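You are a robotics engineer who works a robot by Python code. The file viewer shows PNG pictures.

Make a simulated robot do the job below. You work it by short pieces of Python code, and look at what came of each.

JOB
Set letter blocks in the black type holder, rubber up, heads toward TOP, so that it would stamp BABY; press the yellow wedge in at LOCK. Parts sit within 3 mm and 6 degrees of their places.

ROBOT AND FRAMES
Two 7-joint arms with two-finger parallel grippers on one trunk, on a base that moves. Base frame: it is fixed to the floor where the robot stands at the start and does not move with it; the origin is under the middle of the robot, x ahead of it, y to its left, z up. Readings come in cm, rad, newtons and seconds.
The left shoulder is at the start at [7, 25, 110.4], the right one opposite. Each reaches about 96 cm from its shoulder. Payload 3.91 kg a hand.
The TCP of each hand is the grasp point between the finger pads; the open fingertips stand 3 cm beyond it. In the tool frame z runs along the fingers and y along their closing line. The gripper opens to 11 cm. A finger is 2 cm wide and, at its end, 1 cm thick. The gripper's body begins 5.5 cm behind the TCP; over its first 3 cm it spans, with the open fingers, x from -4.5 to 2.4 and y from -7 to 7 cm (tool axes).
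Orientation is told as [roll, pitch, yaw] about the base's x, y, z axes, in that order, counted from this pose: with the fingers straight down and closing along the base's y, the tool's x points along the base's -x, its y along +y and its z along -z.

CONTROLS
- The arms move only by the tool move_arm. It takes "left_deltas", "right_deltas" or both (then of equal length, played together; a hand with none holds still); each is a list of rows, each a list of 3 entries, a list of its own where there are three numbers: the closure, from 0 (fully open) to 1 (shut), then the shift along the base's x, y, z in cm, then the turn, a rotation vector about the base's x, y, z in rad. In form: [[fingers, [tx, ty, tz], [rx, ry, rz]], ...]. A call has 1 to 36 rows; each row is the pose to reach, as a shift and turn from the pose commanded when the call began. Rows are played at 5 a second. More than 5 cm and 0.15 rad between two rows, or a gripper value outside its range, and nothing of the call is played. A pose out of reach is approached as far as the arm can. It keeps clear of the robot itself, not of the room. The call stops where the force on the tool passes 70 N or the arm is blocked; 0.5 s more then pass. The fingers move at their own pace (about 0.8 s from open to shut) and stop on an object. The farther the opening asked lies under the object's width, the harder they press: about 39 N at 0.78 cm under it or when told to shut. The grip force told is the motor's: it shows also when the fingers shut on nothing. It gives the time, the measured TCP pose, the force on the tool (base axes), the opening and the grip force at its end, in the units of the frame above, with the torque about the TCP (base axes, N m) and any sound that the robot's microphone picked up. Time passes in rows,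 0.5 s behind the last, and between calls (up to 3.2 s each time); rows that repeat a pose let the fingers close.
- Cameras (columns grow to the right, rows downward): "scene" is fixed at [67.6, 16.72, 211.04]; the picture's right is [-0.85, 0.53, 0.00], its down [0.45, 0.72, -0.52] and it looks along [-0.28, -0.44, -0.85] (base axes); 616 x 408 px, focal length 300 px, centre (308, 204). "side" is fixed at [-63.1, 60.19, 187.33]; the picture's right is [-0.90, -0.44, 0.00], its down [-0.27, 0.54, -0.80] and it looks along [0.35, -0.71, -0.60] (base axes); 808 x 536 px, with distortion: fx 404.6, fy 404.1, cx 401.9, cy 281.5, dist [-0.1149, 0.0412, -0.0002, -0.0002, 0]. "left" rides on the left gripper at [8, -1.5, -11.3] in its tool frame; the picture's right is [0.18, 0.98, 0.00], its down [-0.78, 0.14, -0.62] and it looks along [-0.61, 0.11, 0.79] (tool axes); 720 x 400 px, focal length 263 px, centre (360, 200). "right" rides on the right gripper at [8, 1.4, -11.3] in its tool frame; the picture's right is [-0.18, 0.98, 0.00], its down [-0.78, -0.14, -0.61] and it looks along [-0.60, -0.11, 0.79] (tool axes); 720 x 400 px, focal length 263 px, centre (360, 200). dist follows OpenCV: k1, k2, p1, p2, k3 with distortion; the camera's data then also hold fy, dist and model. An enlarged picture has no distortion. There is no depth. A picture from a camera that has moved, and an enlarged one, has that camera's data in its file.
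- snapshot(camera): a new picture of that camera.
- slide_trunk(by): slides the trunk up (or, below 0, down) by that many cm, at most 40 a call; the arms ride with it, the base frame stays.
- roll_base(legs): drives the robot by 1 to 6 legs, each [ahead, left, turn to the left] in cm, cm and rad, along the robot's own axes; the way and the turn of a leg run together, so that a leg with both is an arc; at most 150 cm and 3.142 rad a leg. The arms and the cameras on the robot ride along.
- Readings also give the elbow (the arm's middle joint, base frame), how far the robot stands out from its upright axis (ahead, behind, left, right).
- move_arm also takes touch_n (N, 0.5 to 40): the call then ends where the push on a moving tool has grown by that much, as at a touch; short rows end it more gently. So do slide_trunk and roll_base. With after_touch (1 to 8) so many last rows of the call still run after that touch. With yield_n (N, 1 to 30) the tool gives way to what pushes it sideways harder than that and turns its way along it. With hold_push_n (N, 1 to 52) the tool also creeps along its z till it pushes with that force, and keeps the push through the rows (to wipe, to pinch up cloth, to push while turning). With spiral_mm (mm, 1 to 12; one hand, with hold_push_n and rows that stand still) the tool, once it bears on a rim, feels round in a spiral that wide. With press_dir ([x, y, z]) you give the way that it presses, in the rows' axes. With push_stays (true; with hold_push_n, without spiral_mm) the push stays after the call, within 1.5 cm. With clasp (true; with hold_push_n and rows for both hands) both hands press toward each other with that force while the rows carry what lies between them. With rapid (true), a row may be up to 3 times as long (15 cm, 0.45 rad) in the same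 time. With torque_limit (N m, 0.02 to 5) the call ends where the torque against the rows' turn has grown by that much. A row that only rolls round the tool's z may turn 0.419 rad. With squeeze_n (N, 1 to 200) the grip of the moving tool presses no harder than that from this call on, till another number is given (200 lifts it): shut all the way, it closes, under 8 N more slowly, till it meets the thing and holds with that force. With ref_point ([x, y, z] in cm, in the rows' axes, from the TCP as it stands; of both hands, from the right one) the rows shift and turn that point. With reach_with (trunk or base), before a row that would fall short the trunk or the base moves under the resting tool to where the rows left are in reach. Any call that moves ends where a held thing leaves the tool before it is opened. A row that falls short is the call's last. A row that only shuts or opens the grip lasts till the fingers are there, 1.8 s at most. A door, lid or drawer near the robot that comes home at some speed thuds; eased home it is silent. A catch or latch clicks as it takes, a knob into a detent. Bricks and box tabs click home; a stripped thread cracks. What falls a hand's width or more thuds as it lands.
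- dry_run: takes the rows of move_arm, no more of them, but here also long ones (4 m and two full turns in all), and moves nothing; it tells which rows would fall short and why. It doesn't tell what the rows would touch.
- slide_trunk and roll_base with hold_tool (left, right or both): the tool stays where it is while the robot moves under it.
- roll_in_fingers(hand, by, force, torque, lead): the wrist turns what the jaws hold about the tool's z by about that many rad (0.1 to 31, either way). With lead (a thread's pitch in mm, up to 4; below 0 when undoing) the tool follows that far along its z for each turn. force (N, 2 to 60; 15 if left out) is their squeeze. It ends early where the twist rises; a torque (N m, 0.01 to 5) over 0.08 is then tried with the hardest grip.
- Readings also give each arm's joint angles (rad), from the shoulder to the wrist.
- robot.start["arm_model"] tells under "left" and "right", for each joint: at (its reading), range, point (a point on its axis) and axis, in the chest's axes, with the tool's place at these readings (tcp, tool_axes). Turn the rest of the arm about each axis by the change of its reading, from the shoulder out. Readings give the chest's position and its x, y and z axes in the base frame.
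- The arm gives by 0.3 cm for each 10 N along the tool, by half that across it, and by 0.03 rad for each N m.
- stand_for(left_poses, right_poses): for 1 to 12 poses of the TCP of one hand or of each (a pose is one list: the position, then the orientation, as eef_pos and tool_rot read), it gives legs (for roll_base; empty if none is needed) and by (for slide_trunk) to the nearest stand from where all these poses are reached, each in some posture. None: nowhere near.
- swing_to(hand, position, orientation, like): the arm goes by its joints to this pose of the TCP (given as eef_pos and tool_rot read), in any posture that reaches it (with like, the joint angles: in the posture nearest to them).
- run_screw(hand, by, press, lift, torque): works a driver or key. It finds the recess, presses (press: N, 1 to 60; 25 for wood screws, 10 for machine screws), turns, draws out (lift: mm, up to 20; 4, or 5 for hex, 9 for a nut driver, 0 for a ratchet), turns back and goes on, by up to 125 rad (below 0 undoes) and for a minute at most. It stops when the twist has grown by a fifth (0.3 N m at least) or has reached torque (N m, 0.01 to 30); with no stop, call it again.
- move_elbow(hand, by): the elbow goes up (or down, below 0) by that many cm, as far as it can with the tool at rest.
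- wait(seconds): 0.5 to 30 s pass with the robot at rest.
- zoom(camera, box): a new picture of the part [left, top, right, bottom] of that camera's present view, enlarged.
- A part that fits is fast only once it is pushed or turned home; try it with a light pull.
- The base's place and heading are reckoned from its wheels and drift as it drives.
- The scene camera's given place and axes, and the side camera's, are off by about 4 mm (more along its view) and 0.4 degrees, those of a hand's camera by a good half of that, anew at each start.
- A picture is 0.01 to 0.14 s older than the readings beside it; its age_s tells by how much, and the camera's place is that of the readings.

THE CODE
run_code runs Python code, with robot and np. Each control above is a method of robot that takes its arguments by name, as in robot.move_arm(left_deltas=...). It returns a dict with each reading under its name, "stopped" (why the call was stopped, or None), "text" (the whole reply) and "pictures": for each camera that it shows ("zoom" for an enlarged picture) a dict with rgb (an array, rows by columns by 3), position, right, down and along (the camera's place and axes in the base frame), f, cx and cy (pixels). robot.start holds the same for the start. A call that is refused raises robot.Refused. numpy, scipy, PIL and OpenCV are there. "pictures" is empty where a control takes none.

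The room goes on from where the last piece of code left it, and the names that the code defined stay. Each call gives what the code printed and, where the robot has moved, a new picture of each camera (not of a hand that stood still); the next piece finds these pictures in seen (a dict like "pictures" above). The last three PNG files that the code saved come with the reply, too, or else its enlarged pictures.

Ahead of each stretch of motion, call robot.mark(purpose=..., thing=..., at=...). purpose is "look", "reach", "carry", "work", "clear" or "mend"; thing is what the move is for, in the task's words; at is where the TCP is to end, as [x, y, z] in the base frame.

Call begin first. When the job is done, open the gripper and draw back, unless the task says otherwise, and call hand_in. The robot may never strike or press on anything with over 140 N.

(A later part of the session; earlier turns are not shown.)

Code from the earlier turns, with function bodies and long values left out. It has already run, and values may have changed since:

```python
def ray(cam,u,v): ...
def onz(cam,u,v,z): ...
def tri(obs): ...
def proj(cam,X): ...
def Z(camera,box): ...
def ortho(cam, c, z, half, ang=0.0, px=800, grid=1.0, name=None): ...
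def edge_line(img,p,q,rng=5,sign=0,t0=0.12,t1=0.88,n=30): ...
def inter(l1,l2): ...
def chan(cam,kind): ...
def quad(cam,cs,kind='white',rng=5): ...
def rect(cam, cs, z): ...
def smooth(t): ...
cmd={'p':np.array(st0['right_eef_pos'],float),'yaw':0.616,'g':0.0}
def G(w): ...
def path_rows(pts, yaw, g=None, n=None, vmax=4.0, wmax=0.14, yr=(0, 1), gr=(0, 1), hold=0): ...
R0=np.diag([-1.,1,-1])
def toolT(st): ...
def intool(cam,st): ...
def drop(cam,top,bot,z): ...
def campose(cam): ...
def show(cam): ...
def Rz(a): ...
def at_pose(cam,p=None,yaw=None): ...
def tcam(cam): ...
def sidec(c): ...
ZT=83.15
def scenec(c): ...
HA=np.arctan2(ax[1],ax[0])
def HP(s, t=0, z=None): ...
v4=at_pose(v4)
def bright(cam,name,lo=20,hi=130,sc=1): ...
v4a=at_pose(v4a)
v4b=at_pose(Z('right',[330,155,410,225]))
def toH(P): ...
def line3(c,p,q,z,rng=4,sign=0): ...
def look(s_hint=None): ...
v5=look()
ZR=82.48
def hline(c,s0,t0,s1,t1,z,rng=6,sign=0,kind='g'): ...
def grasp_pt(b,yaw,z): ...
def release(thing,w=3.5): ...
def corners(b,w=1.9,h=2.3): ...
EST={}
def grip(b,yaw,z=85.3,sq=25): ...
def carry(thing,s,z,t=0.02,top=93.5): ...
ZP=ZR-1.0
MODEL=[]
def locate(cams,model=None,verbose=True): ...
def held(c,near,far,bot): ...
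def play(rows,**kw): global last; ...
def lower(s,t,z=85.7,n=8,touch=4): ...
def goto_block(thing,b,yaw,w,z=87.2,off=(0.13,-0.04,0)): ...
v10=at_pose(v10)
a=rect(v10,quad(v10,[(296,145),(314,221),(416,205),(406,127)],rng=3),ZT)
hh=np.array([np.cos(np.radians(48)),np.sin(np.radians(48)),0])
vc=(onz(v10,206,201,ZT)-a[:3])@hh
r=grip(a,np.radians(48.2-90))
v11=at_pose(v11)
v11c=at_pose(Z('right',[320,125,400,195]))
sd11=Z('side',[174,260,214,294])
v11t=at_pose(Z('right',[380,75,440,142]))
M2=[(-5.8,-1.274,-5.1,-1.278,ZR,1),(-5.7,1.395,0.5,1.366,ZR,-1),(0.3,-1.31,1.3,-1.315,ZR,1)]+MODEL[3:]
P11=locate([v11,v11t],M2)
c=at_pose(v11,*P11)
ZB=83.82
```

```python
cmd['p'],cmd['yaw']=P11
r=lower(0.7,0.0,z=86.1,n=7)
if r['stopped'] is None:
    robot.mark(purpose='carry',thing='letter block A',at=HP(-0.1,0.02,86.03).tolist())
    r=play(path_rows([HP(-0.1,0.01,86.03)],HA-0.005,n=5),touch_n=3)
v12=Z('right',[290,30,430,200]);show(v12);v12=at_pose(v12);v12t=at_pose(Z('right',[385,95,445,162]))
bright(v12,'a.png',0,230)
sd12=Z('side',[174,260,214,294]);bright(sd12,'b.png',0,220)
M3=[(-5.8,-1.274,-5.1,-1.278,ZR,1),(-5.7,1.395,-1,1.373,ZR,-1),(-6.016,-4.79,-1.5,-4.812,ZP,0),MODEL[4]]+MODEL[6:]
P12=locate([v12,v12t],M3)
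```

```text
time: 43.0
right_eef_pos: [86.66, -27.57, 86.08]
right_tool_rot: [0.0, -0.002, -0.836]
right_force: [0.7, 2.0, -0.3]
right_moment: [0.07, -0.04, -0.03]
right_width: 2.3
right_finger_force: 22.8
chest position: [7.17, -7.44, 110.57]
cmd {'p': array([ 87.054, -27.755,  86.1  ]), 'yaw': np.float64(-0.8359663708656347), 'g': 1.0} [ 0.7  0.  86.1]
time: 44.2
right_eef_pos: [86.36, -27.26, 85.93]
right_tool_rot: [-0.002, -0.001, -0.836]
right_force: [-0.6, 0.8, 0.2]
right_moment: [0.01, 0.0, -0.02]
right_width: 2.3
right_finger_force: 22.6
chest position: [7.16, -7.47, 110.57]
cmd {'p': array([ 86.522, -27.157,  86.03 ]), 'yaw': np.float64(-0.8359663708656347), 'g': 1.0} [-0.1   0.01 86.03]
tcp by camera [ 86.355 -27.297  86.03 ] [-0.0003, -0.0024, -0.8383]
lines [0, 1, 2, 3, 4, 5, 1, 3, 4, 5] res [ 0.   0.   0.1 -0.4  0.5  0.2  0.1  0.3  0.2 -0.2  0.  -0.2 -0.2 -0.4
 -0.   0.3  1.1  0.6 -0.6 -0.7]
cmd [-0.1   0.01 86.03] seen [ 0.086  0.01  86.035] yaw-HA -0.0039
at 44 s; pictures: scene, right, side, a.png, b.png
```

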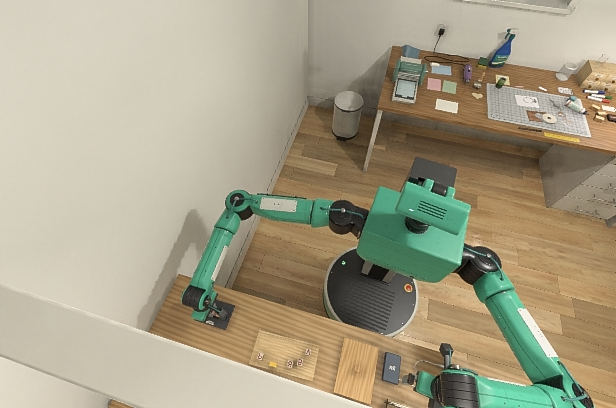

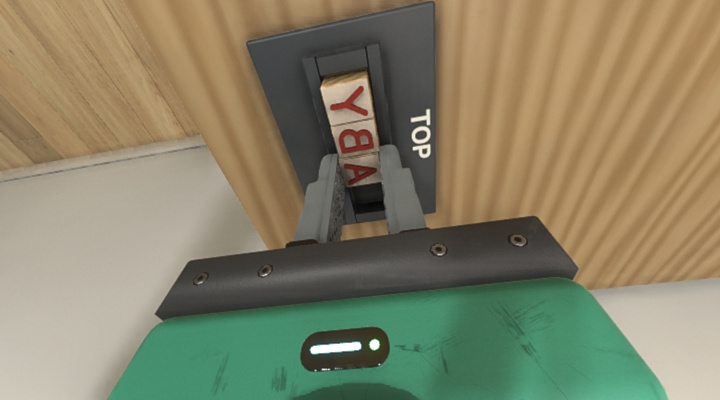

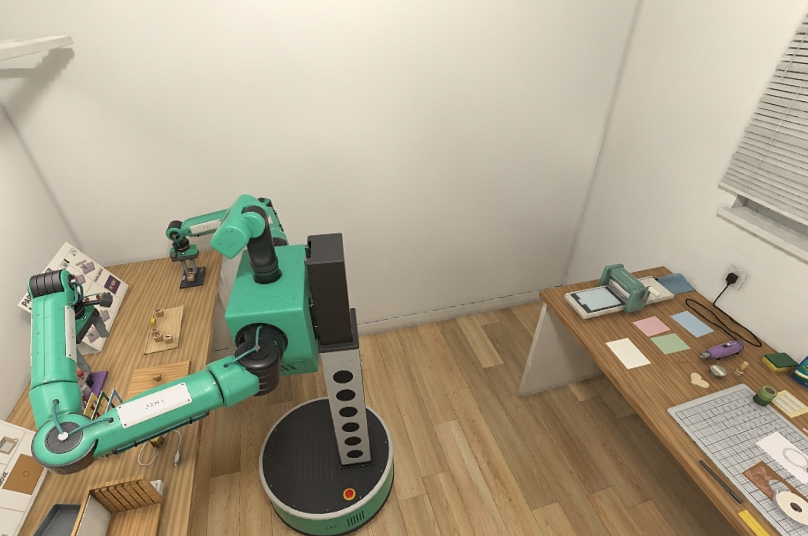

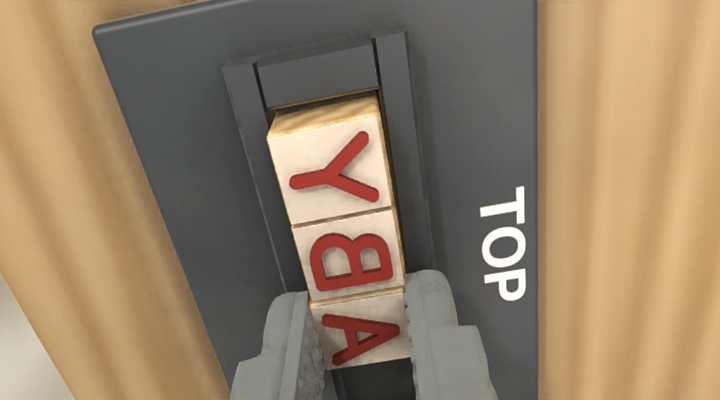

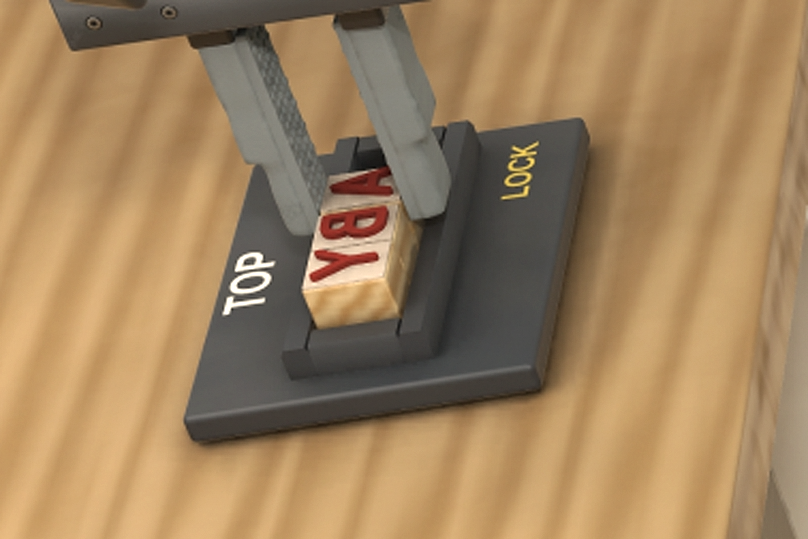

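```python
release('letter block A',3.2)
goto_block('second letter block B',EST['B2'],np.radians(47.4-90),3.2,off=(-0.03,0.1,0))
v13=Z('right',[290,100,430,230]);show(v13);v13=at_pose(v13)
print(proj(v13,corners(EST['B2'])+[-0.03,0.1,0]))
sc13=Z('scene',[190,293,240,333])
```

```text
time: 45.0
right_eef_pos: [86.36, -27.29, 85.88]
right_tool_rot: [0.0, 0.001, -0.845]
right_force: [0.5, -0.1, -0.8]
right_mean force: [-0.07, 0.24, 0.42]
right_moment: [0.03, -0.01, 0.02]
right_width: 3.18
right_finger_force: 0.0
chest position: [7.16, -7.46, 110.57]
cmd {'p': array([ 86.522, -27.157,  86.03 ]), 'yaw': np.float64(-0.8359663708656347), 'g': 0.709090909090909} [-0.1   0.01 86.03]
time: 49.4
right_eef_pos: [65.63, 7.42, 87.14]
right_tool_rot: [0.002, 0.002, -0.745]
right_force: [0.8, 0.0, 0.4]
right_moment: [-0.02, 0.0, 0.01]
right_width: 3.18
right_finger_force: 0.0
chest position: [7.08, -7.43, 110.34]
cmd {'p': array([65.951,  7.406, 87.2  ]), 'yaw': np.float64(-0.7435102613495844), 'g': 0.709090909090909} [-39.496   8.118  87.2  ]
tcp by camera [65.662  7.385 87.277] [-0.0017, 0.0007, -0.7436]
[[301.099 132.955]
 [320.232 211.32 ]
 [424.113 195.099]
 [411.966 114.4  ]]
at 49 s; pictures: scene, right, side, 096_zoom.png, 097_zoom.png
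```

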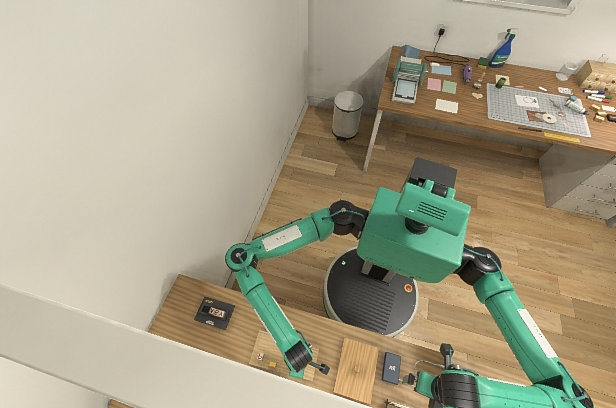

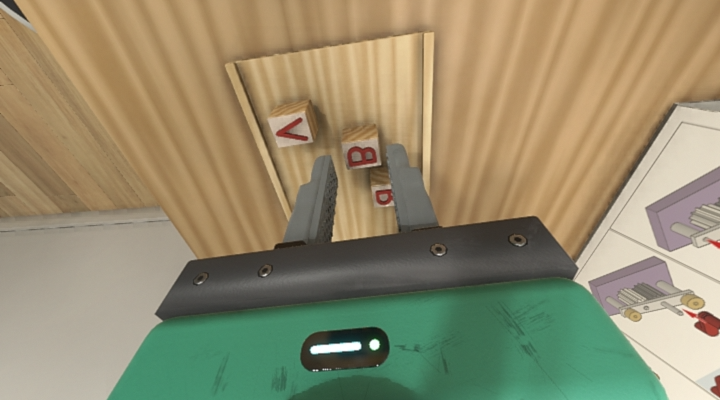

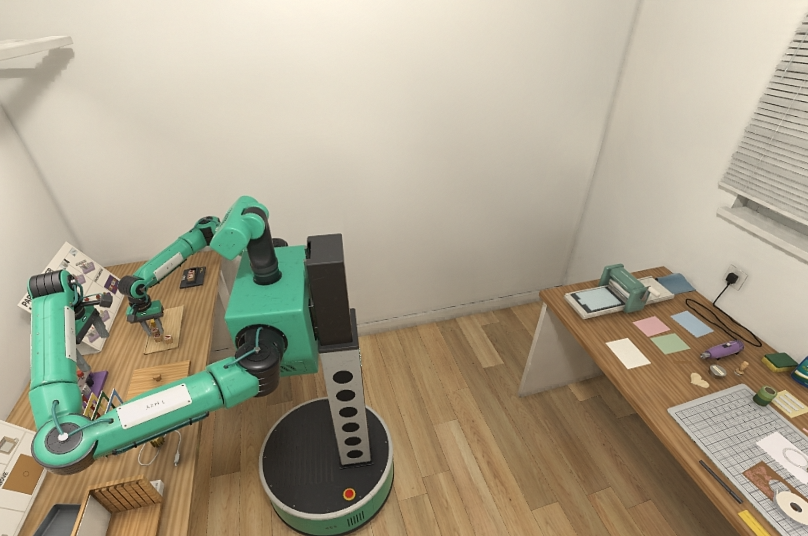

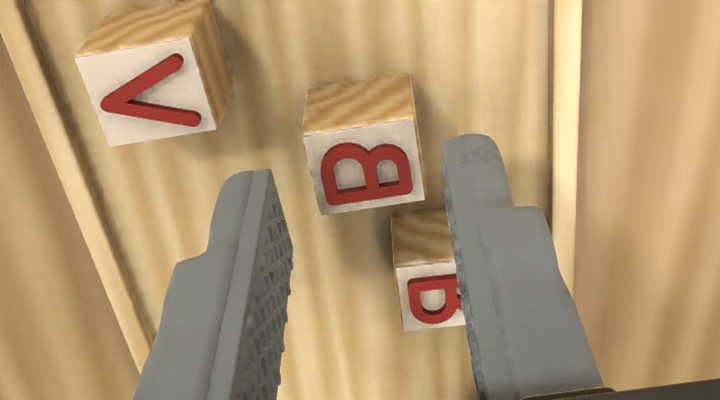

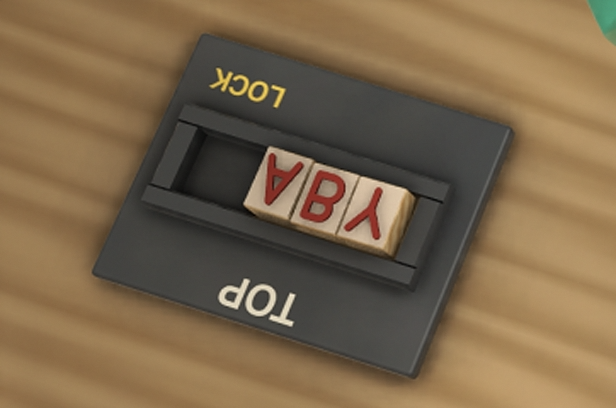

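```python
b=rect(v13,quad(v13,[(304,138),(322,215),(425,200),(414,119)],rng=3),ZT);print(b)
vc=onz(tcam(v13),216,129,87.2-ZT);print('V corner in tool',vc)
assert vc[0]>1.2 or vc[1]<-2.85
r=grip(b,np.radians(47.4-90))
assert r['stopped'] is None and 2.15<r['right_width']<2.45
carry('second letter block B',2.75,88.9,t=0.0)
v14=Z('right',[290,5,430,195]);show(v14);v14=at_pose(v14);v14c=at_pose(Z('right',[320,125,400,195]));v14t=at_pose(Z('right',[380,52,440,119]))
bright(v14,'a.png',0,230)
sd14=Z('side',[174,260,214,294]);bright(sd14,'b.png',0,220);bright(v14c,'c.png',0,255)
M4=[(-5.8,-1.274,-5.1,-1.278,ZR,1),(-5.7,1.395,1.5,1.361,ZR,-1),MODEL[3],MODEL[4],MODEL[5]]+MODEL[6:]
P14=locate([v14,v14t],M4)
```

```text
[66.06   7.382 83.15   2.005  2.281 46.973 48.314]
V corner in tool [ 1.316 -2.806  4.05 ]
time: 51.0
right_eef_pos: [65.72, 7.29, 85.26]
right_tool_rot: [-0.005, 0.003, -0.746]
right_force: [0.2, -0.2, -0.2]
right_mean force: [0.32, 0.0, -0.17]
right_moment: [-0.03, 0.0, -0.01]
right_width: 2.29
right_finger_force: 22.5
chest position: [7.08, -7.43, 110.34]
cmd {'p': array([66.01 ,  7.373, 85.3  ]), 'yaw': np.float64(-0.7435102613495844), 'g': 1.0} [-39.432   8.139  85.3  ]
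time: 55.7
right_eef_pos: [88.19, -29.24, 88.59]
right_tool_rot: [0.001, -0.002, -0.843]
right_force: [-0.7, -0.2, 0.2]
right_moment: [0.03, 0.0, 0.0]
right_width: 2.29
right_finger_force: 22.3
chest position: [7.2, -7.47, 110.34]
cmd {'p': array([ 88.436, -29.269,  88.9  ]), 'yaw': np.float64(-0.8369663708656347), 'g': 1.0} [ 2.75 -0.   88.9 ]
tcp by camera [ 88.125 -29.412  88.786] [-0.0027, -0.0029, -0.8413]
lines [1, 2, 3, 4, 5, 6, 1, 3, 5, 6] res [-0.1 -0.3  0.4  0.4  0.1  0.1  0.4 -0.2  0.2 -0.2  0.1 -0.2 -0.3 -0.1
  0.1  0.2  1.1  0.5 -0.7 -0.7]
cmd [ 2.75 -0.   88.9 ] seen [ 2.924 -0.095 88.666] yaw-HA -0.009
at 56 s; pictures: scene, right, side, a.png, b.png, c.png
```

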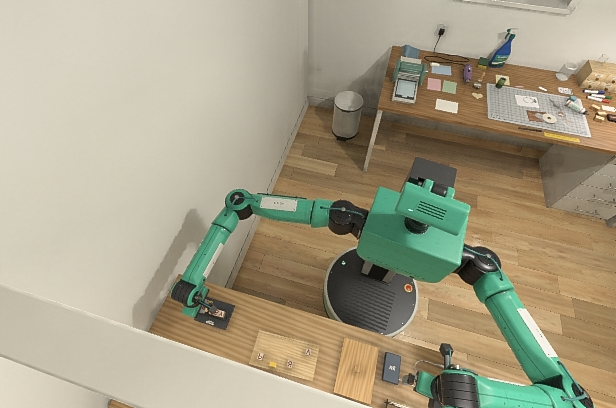

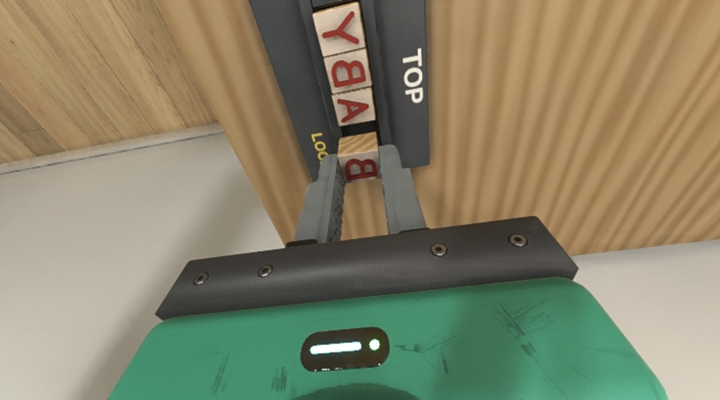

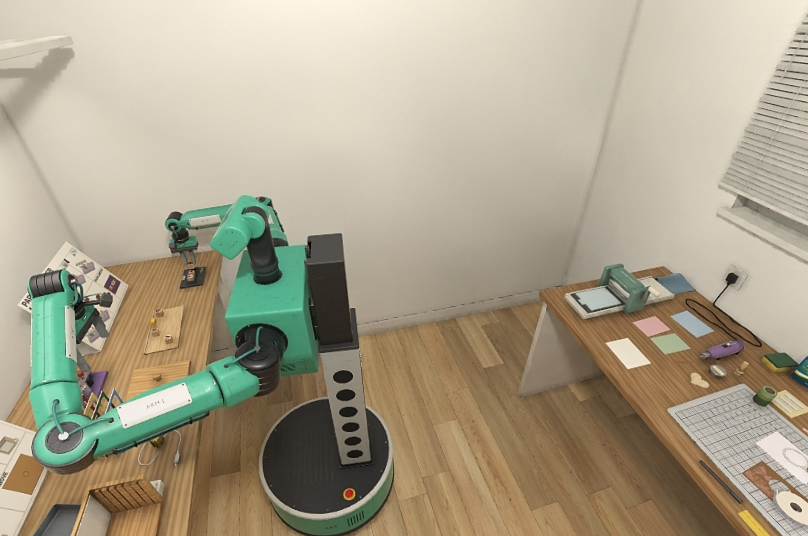

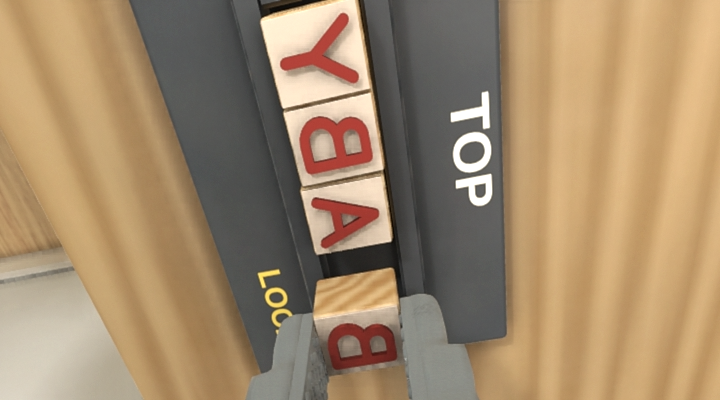

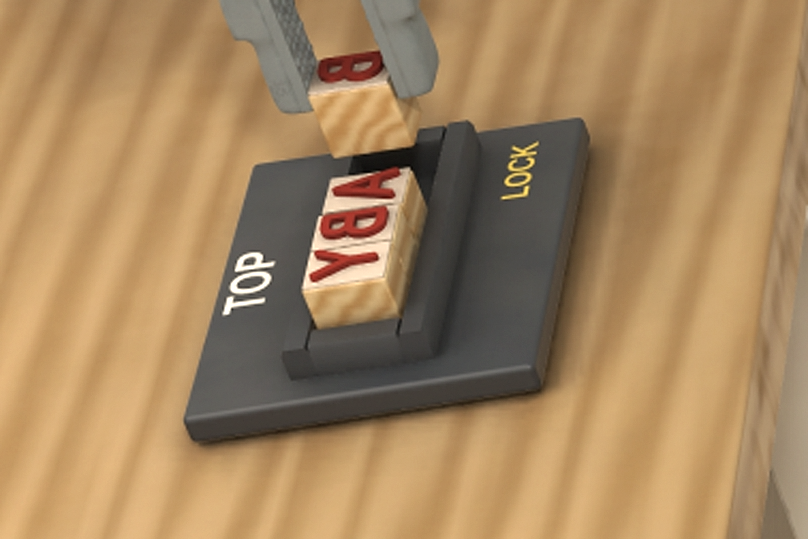

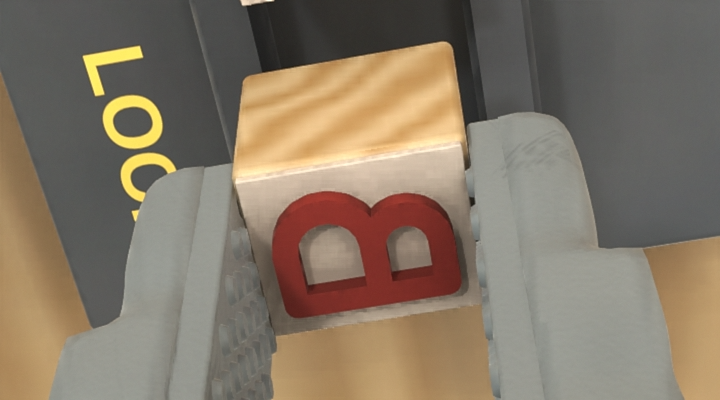

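```python
held(v14c,((236,185),(460,145)),((277,336),(478,305)),((243,77),(453,40)))
cmd['p'],cmd['yaw']=P14
r=lower(2.75,0.02,z=86.1,n=7)
if r['stopped'] is None:
    robot.mark(purpose='carry',thing='second letter block B',at=HP(2.1,0.02,86.02).tolist())
    r=play(path_rows([HP(1.93,0.025,86.02)],HA-0.005,n=5),touch_n=3)
v15=Z('right',[290,15,430,215]);show(v15);v15=at_pose(v15);v15t=at_pose(Z('right',[388,72,448,139]))
bright(v15,'a.png',0,230)
sd15=Z('side',[174,260,214,294]);bright(sd15,'b.png',0,220)
P15=locate([v15,v15t],M4)
```

```text
(array([ 0.958, -1.143]), array([0.971, 1.14 ]), 0.17)
(array([-0.923, -1.125]), array([-0.906,  1.069]), 0.17)
(array([ 1.027, -1.205]), array([1.04 , 1.194]), 0.05)
time: 57.5
right_eef_pos: [88.17, -29.13, 86.19]
right_tool_rot: [-0.003, -0.003, -0.838]
right_force: [-0.7, -1.0, 1.2]
right_moment: [-0.05, 0.06, 0.03]
right_width: 2.29
right_finger_force: 22.5
chest position: [7.18, -7.48, 110.34]
cmd {'p': array([ 88.451, -29.255,  86.1  ]), 'yaw': np.float64(-0.8359663708656347), 'g': 1.0} [ 2.75  0.02 86.1 ]
time: 59.1
right_eef_pos: [87.78, -28.65, 86.22]
right_tool_rot: [-0.003, -0.005, -0.838]
right_force: [0.4, -2.2, -0.1]
right_moment: [-0.09, -0.02, 0.04]
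right_width: 2.29
right_finger_force: 23.1
chest position: [7.2, -7.49, 110.34]
stopped in row 5 (right hand): the force on the tool changed by as much as was asked; the commanded pose now lies on the row's line, as far along as the tool got
cmd {'p': array([ 88.043, -28.803,  86.041]), 'yaw': np.float64(-0.8359663708656347), 'g': 1.0} [ 2.141  0.024 86.041]
tcp by camera [ 87.792 -28.634  86.334] [-0.0026, -0.0038, -0.8403]
lines [0, 1, 2, 3, 4, 5, 6, 1, 3, 5, 6] res [-0.   0.1  0.1 -0.4  0.3 -0.  -0.1  0.4 -0.1 -0.6  0.1 -0.2  0.2 -0.1
 -0.   0.  -0.2  0.1  1.4  0.7 -0.6 -0.7]
cmd [ 2.141  0.024 86.041] seen [ 2.089  0.082 86.274] yaw-HA -0.0085
at 59 s; pictures: scene, right, side, a.png, b.png
```

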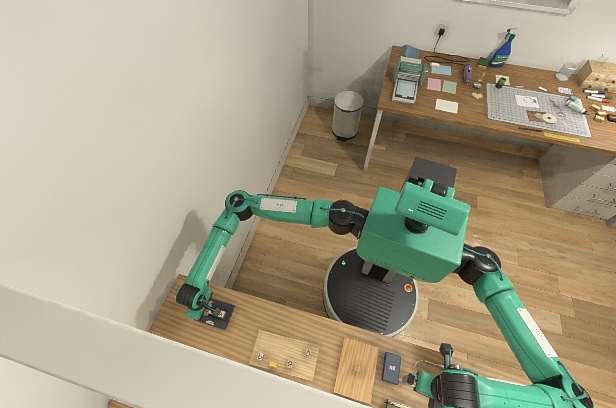

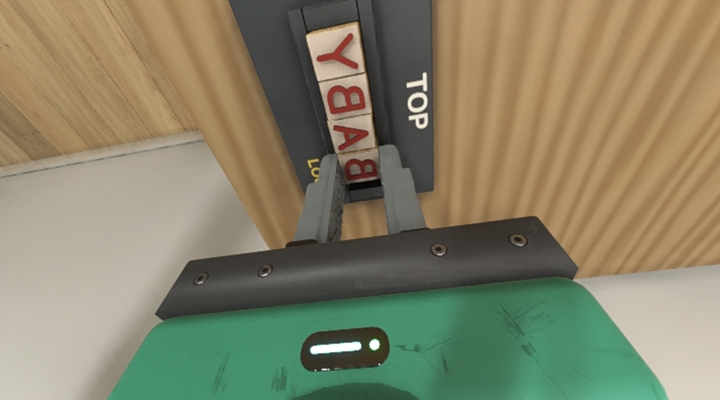

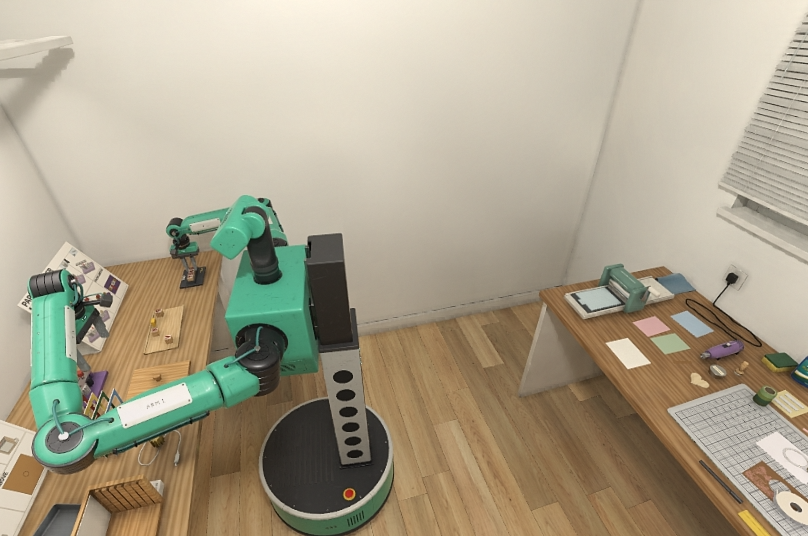

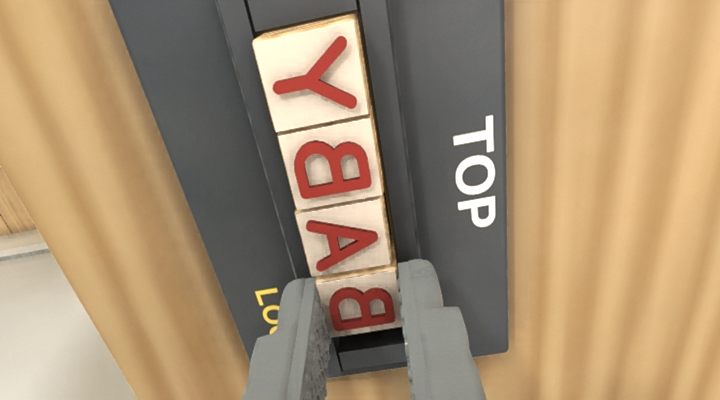

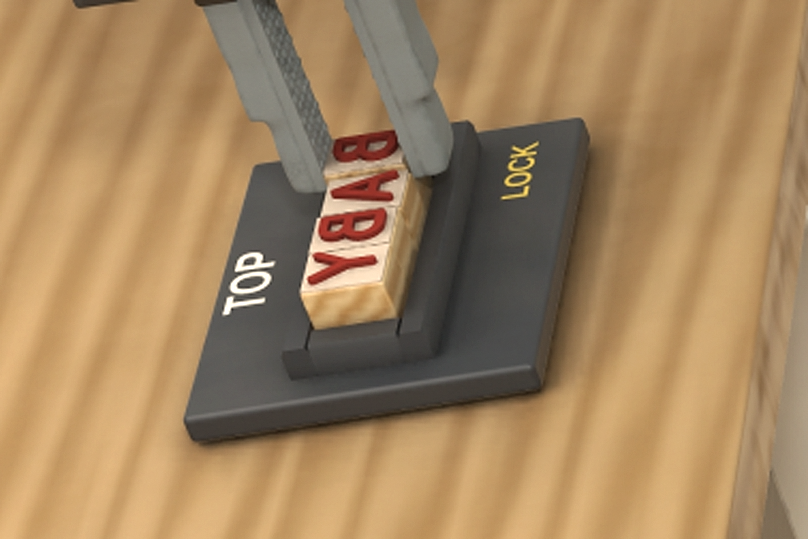

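```python
cmd['p'],cmd['yaw']=P15
r=play(path_rows([HP(2.14,0.04,85.85)],HA-0.006,n=3),touch_n=4)
release('second letter block B',3.4)
w=EST['W'].copy();w[:2]=[74.78+0.25,2.53-0.06];yw=np.radians(46.9)
def wedge_pt(w,z):
    t=w[:3]-Rz(yw)@R0@np.array([0.25,0.02,0]);t[2]=z;return t
tgt=wedge_pt(w,87.2)
robot.mark(purpose='reach',thing='yellow wedge',at=wedge_pt(w,85.2).tolist())
c=cmd['p']
rows=path_rows([[c[0],c[1],92.5],[c[0],c[1],93.5],[tgt[0],tgt[1],93.5],tgt],yw,G(3.6),vmax=3.5,yr=(0.22,0.97),gr=(0.3,0.6))
play(rows)
v16=Z('right',[310,100,410,200]);show(v16);v16=at_pose(v16)
print(proj(v16,corners(w,1.4,2.4)))
sc16=Z('scene',[190,293,240,333]);sd16=Z('side',[174,260,214,294])
```

```text
time: 60.5
right_eef_pos: [87.8, -28.6, 85.89]
right_tool_rot: [-0.005, -0.003, -0.838]
right_force: [-1.7, -1.9, 1.0]
right_moment: [-0.03, 0.05, 0.02]
right_width: 2.29
right_finger_force: 21.7
chest position: [7.16, -7.49, 110.34]
stopped in row 3 (right hand): the force on the tool changed by as much as was asked; the commanded pose now lies on the row's line, as far along as the tool got
cmd {'p': array([ 88.054, -28.774,  85.96 ]), 'yaw': np.float64(-0.8376163714650425), 'g': 1.0} [ 2.127  0.051 85.96 ]
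time: 61.2
right_eef_pos: [87.81, -28.52, 85.85]
right_tool_rot: [-0.005, -0.001, -0.838]
right_force: [-0.2, -0.1, -0.2]
right_mean force: [0.02, -0.42, 0.53]
right_moment: [-0.02, 0.01, 0.04]
right_width: 3.39
right_finger_force: 0.0
chest position: [7.19, -7.47, 110.34]
cmd {'p': array([ 88.054, -28.774,  85.96 ]), 'yaw': np.float64(-0.8376163714650425), 'g': 0.6909090909090909} [ 2.127  0.051 85.96 ]
time: 66.3
right_eef_pos: [74.9, 2.81, 87.06]
right_tool_rot: [0.0, 0.005, 0.815]
right_force: [-0.3, -0.1, 0.5]
right_moment: [0.0, 0.0, 0.0]
right_width: 3.39
right_finger_force: 0.1
chest position: [7.1, -7.38, 110.09]
cmd {'p': array([75.215,  2.639, 87.2  ]), 'yaw': np.float64(0.8185594191853406), 'g': 0.6727272727272727} [-29.729  11.746  87.2  ]
tcp by camera [74.888  2.784 87.107] [-0.0011, 0.0042, 0.8158]
[[440.989 225.424]
 [429.169 146.565]
 [278.658 171.858]
 [297.587 248.31 ]]
at 66 s; pictures: scene, right, side, 115_zoom.png, 116_zoom.png, 117_zoom.png
```

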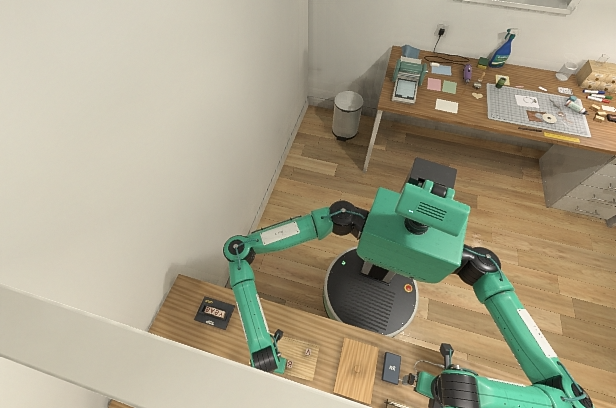

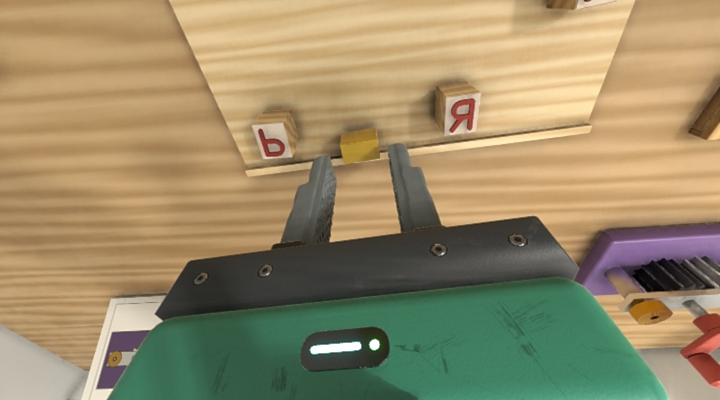

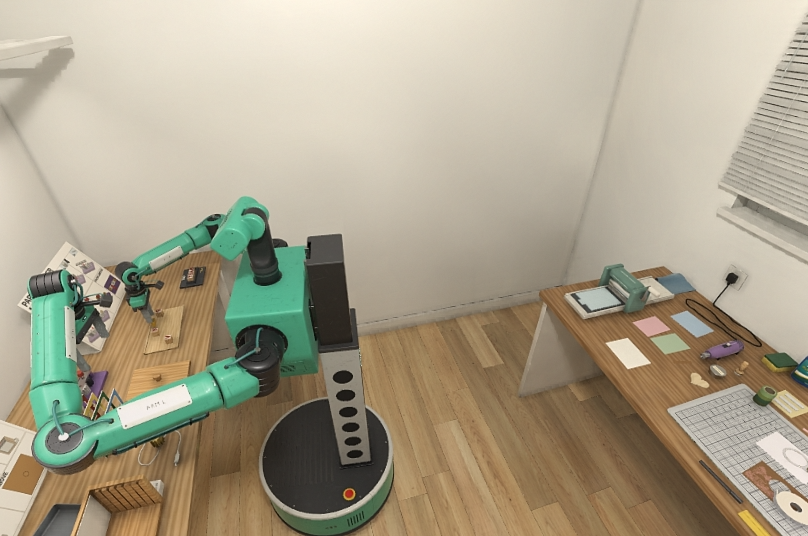

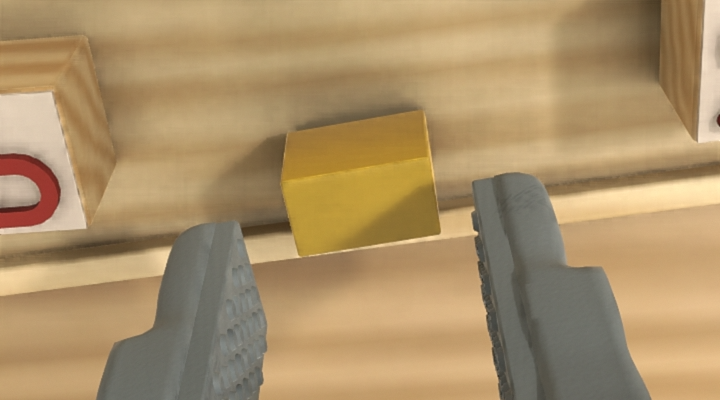

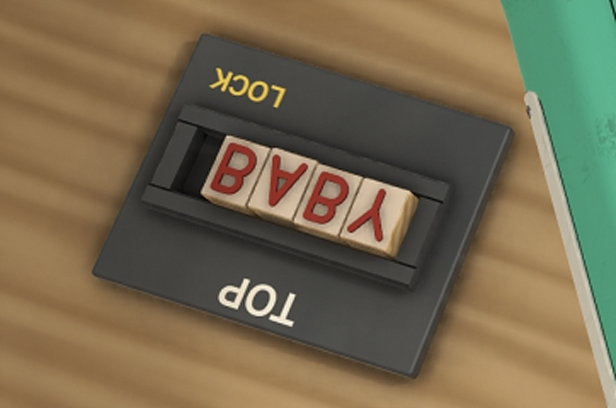

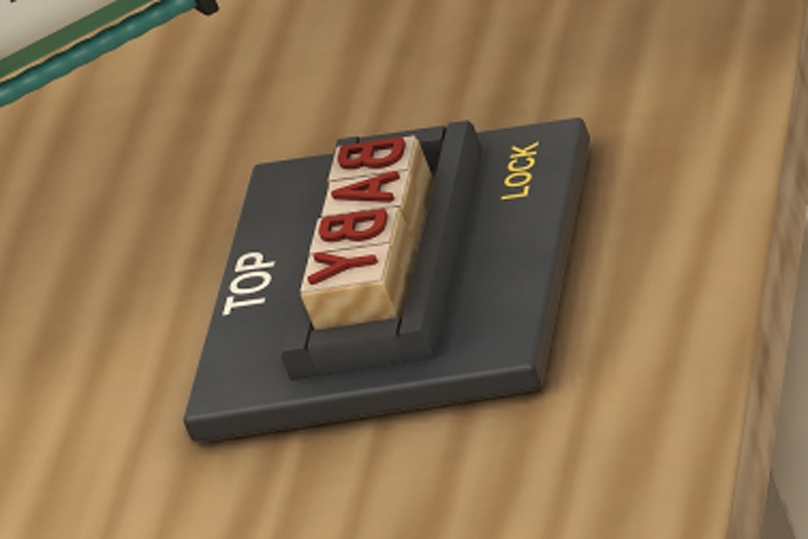

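```python
cs=[(281,181),(300,257),(441,233),(431,155)]
for z in(83.15,83.25): print(rect(v16,cs,z))
w=rect(v16,cs,83.22)
tgt=wedge_pt(w,85.3)
rows=path_rows([tgt],yw,n=3,hold=1);rows+=[[1.0,rows[-1][1],rows[-1][2]]]
r=play(rows,squeeze_n=40)
assert r['stopped'] is None and 2.05<r['right_width']<2.45
carry('yellow wedge',4.1,88.9,t=0.02)
v17=Z('right',[290,0,430,190]);show(v17);v17=at_pose(v17);v17c=at_pose(Z('right',[320,115,400,185]));v17t=at_pose(Z('right',[380,35,440,102]))
bright(v17,'a.png',0,230)
sd17=Z('side',[174,255,214,289]);bright(sd17,'b.png',0,220);bright(v17c,'c.png',0,255)
P17=locate([v17,v17t],M4)
```

```text
[ 75.135   2.581  83.15    1.401   2.393 137.454 136.417]
[ 75.094   2.55   83.25    1.392   2.377 137.454 136.417]
time: 67.7
right_eef_pos: [74.96, 2.94, 85.24]
right_tool_rot: [0.0, 0.006, 0.825]
right_force: [0.8, 0.1, 0.4]
right_mean force: [0.54, 0.14, -0.13]
right_moment: [0.03, -0.01, 0.01]
right_width: 2.29
right_finger_force: 39.1
chest position: [7.1, -7.37, 110.09]
cmd {'p': array([75.292,  2.728, 85.3  ]), 'yaw': np.float64(0.8185594191853406), 'g': 1.0} [-29.744  11.863  85.3  ]
time: 73.3
right_eef_pos: [88.98, -29.95, 88.85]
right_tool_rot: [-0.004, 0.004, -0.838]
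right_force: [0.3, 0.1, 0.1]
right_moment: [0.0, -0.02, 0.01]
right_width: 2.29
right_finger_force: 39.2
chest position: [7.01, -7.49, 110.78]
cmd {'p': array([ 89.361, -30.252,  88.9  ]), 'yaw': np.float64(-0.8369663708656346), 'g': 1.0} [ 4.1   0.02 88.9 ]
tcp by camera [ 89.016 -29.982  88.938] [-0.004, 0.0022, -0.8373]
lines [1, 2, 3, 4, 5, 6, 1, 3, 6] res [-0.2 -0.1 -0.4 -0.2  0.3 -0.1  0.7  0.7 -0.  -0.1 -0.  -0.  -0.   0.2
  0.2 -0.1 -0.  -0.1]
cmd [ 4.1   0.02 88.9 ] seen [ 3.911  0.133 88.777] yaw-HA -0.0066
at 73 s; pictures: scene, right, side, a.png, b.png, c.png
```

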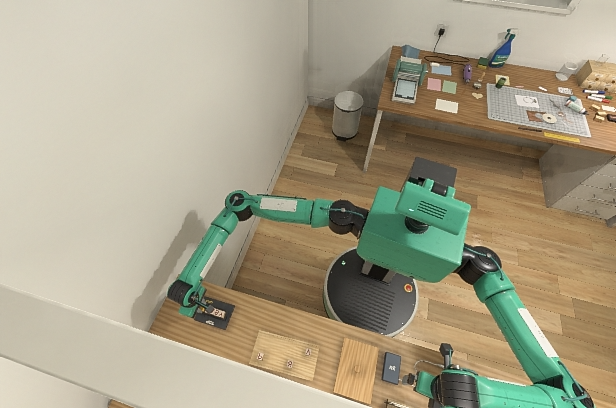

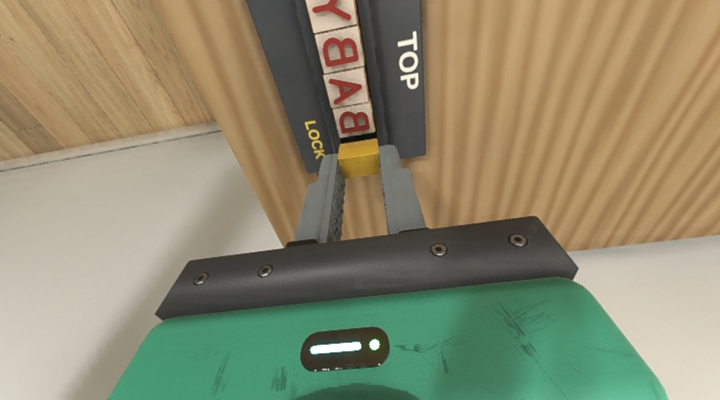

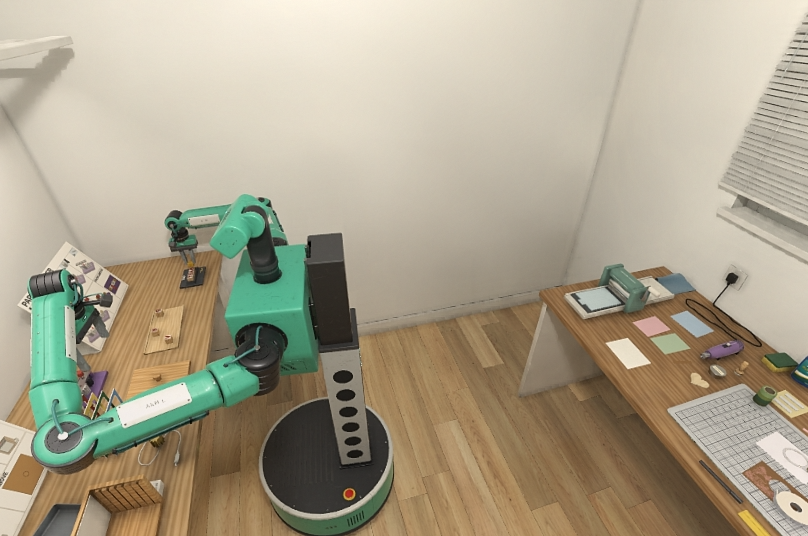

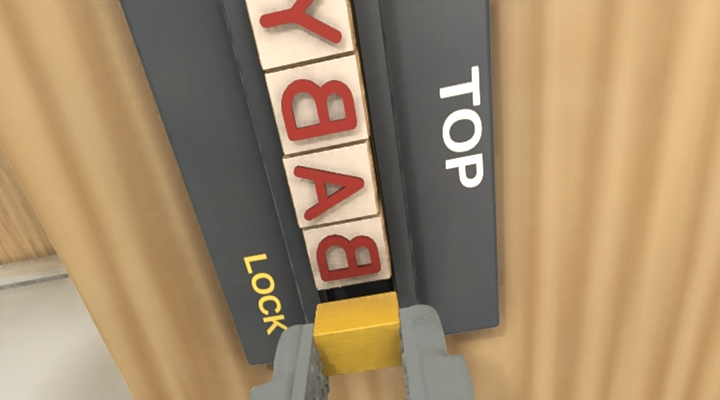

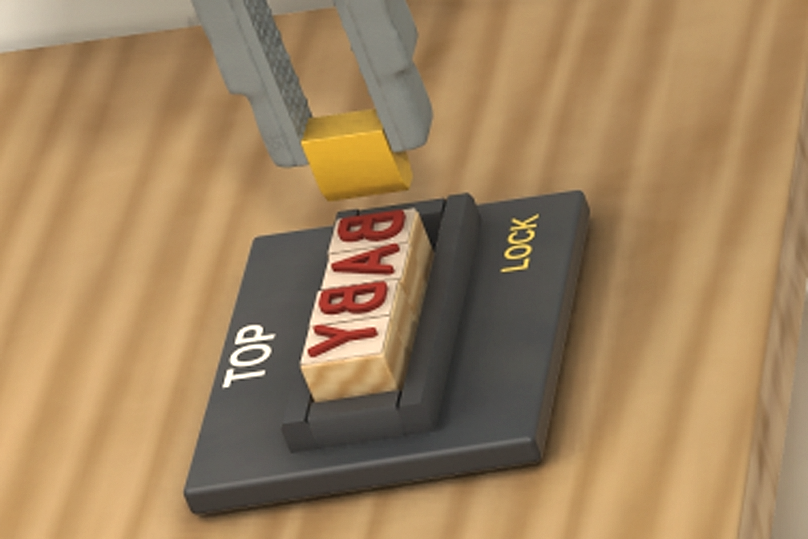

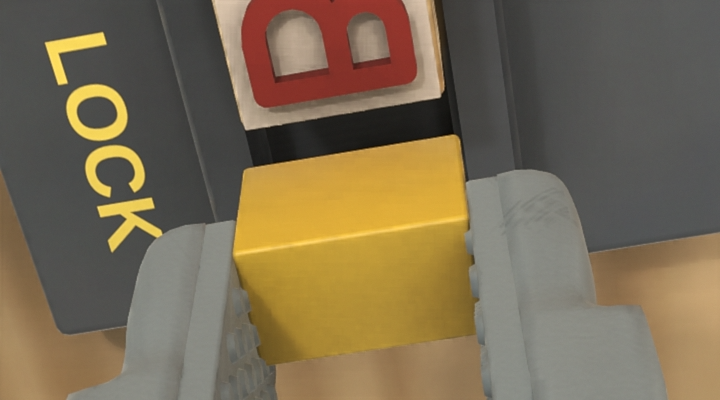

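```python
t=tcam(v17c)
for z in(2.1,2.15,2.2): print(z,onz(t,233,256,z),onz(t,468,218,z),onz(t,370,349,z))
for z in (3.7,3.9,4.1): print(z,onz(t,243,169,z),onz(t,461,134,z))
c=at_pose(v17c,*P17)
print('B far edge',line3(c,(246,130),(440,97),ZB))
P4=locate([v4,v4a],MODEL,False);c=at_pose(v4b,*P4)
print('right wall',line3(c,(310,304),(440,287),ZR),line3(c,(308,255),(435,238),ZP-0.04))
bright(v4b,'a.png',5,70,2)
```

```text
2.1 [ 0.838 -1.196  2.1  ] [0.839 1.195 2.1  ] [-0.502 -0.029  2.1  ]
2.15 [ 0.811 -1.206  2.15 ] [0.813 1.194 2.15 ] [-0.534 -0.034  2.15 ]
2.2 [ 0.784 -1.215  2.2  ] [0.786 1.193 2.2  ] [-0.566 -0.039  2.2  ]
3.7 [ 1.006 -1.154  3.7  ] [0.99  1.231 3.7  ]
3.9 [ 0.913 -1.188  3.9  ] [0.896 1.229 3.9  ]
4.1 [ 0.82  -1.222  4.1  ] [0.803 1.226 4.1  ]
B far edge (array([ 3.017, -1.085, 83.82 ]), array([ 3.033,  1.182, 83.82 ]), 0.11908697218886538)
right wall (array([ 4.789, -1.215, 82.48 ]), array([ 4.797,  0.741, 82.48 ]), 0.057666540456209836) (array([ 4.648, -1.219, 81.44 ]), array([ 4.665,  0.755, 81.44 ]), 0.04342489586342481)
at 73 s; pictures: a.png
```

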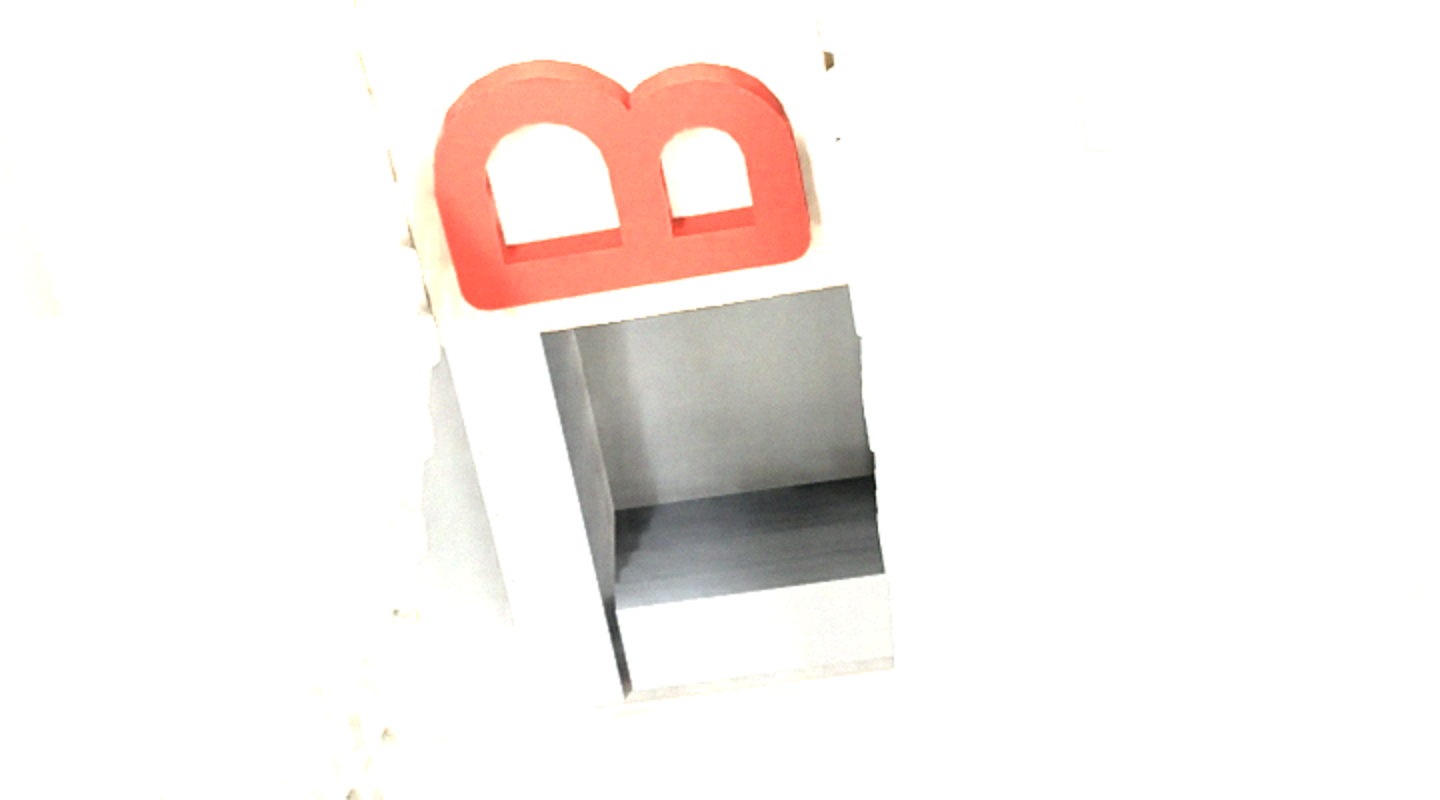

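```python
cmd['p'],cmd['yaw']=P17
robot.mark(purpose='carry',thing='yellow wedge',at=HP(4.0,0.0,85.95).tolist())
r=lower(3.99,0.0,z=85.65,n=8,touch=5)
v18=Z('right',[290,0,430,200]);show(v18);v18=at_pose(v18);v18t=at_pose(Z('right',[388,50,448,117]));v18c=at_pose(Z('right',[320,115,400,185]))
bright(v18,'a.png',0,230)
sd18=Z('side',[174,255,214,289]);bright(sd18,'b.png',0,220);bright(v18c,'c.png',0,255)
P18=locate([v18,v18t],M4)
```

```text
time: 75.3
right_eef_pos: [88.95, -30.27, 85.99]
right_tool_rot: [0.0, 0.001, -0.838]
right_force: [3.2, -0.9, 3.3]
right_moment: [0.0, -0.07, 0.02]
right_width: 2.29
right_finger_force: 39.4
chest position: [6.99, -7.48, 110.79]
cmd {'p': array([ 89.272, -30.185,  85.65 ]), 'yaw': np.float64(-0.8359663708656347), 'g': 1.0} [ 3.99  0.   85.65]
tcp by camera [ 89.175 -30.362  85.935] [-0.0005, -0.0005, -0.8359]
lines [1, 2, 3, 4, 5, 6, 1, 3] res [-2.6 -2.3  0.4  0.7  0.5  0.2  1.6  2.4 -0.1 -0.1 -0.2 -0.2 -0.5 -0.6
  1.3  0.2]
cmd [ 3.99  0.   85.65] seen [ 4.173  0.062 85.465] yaw-HA -0.0045
at 75 s; pictures: scene, right, side, a.png, b.png, c.png
```

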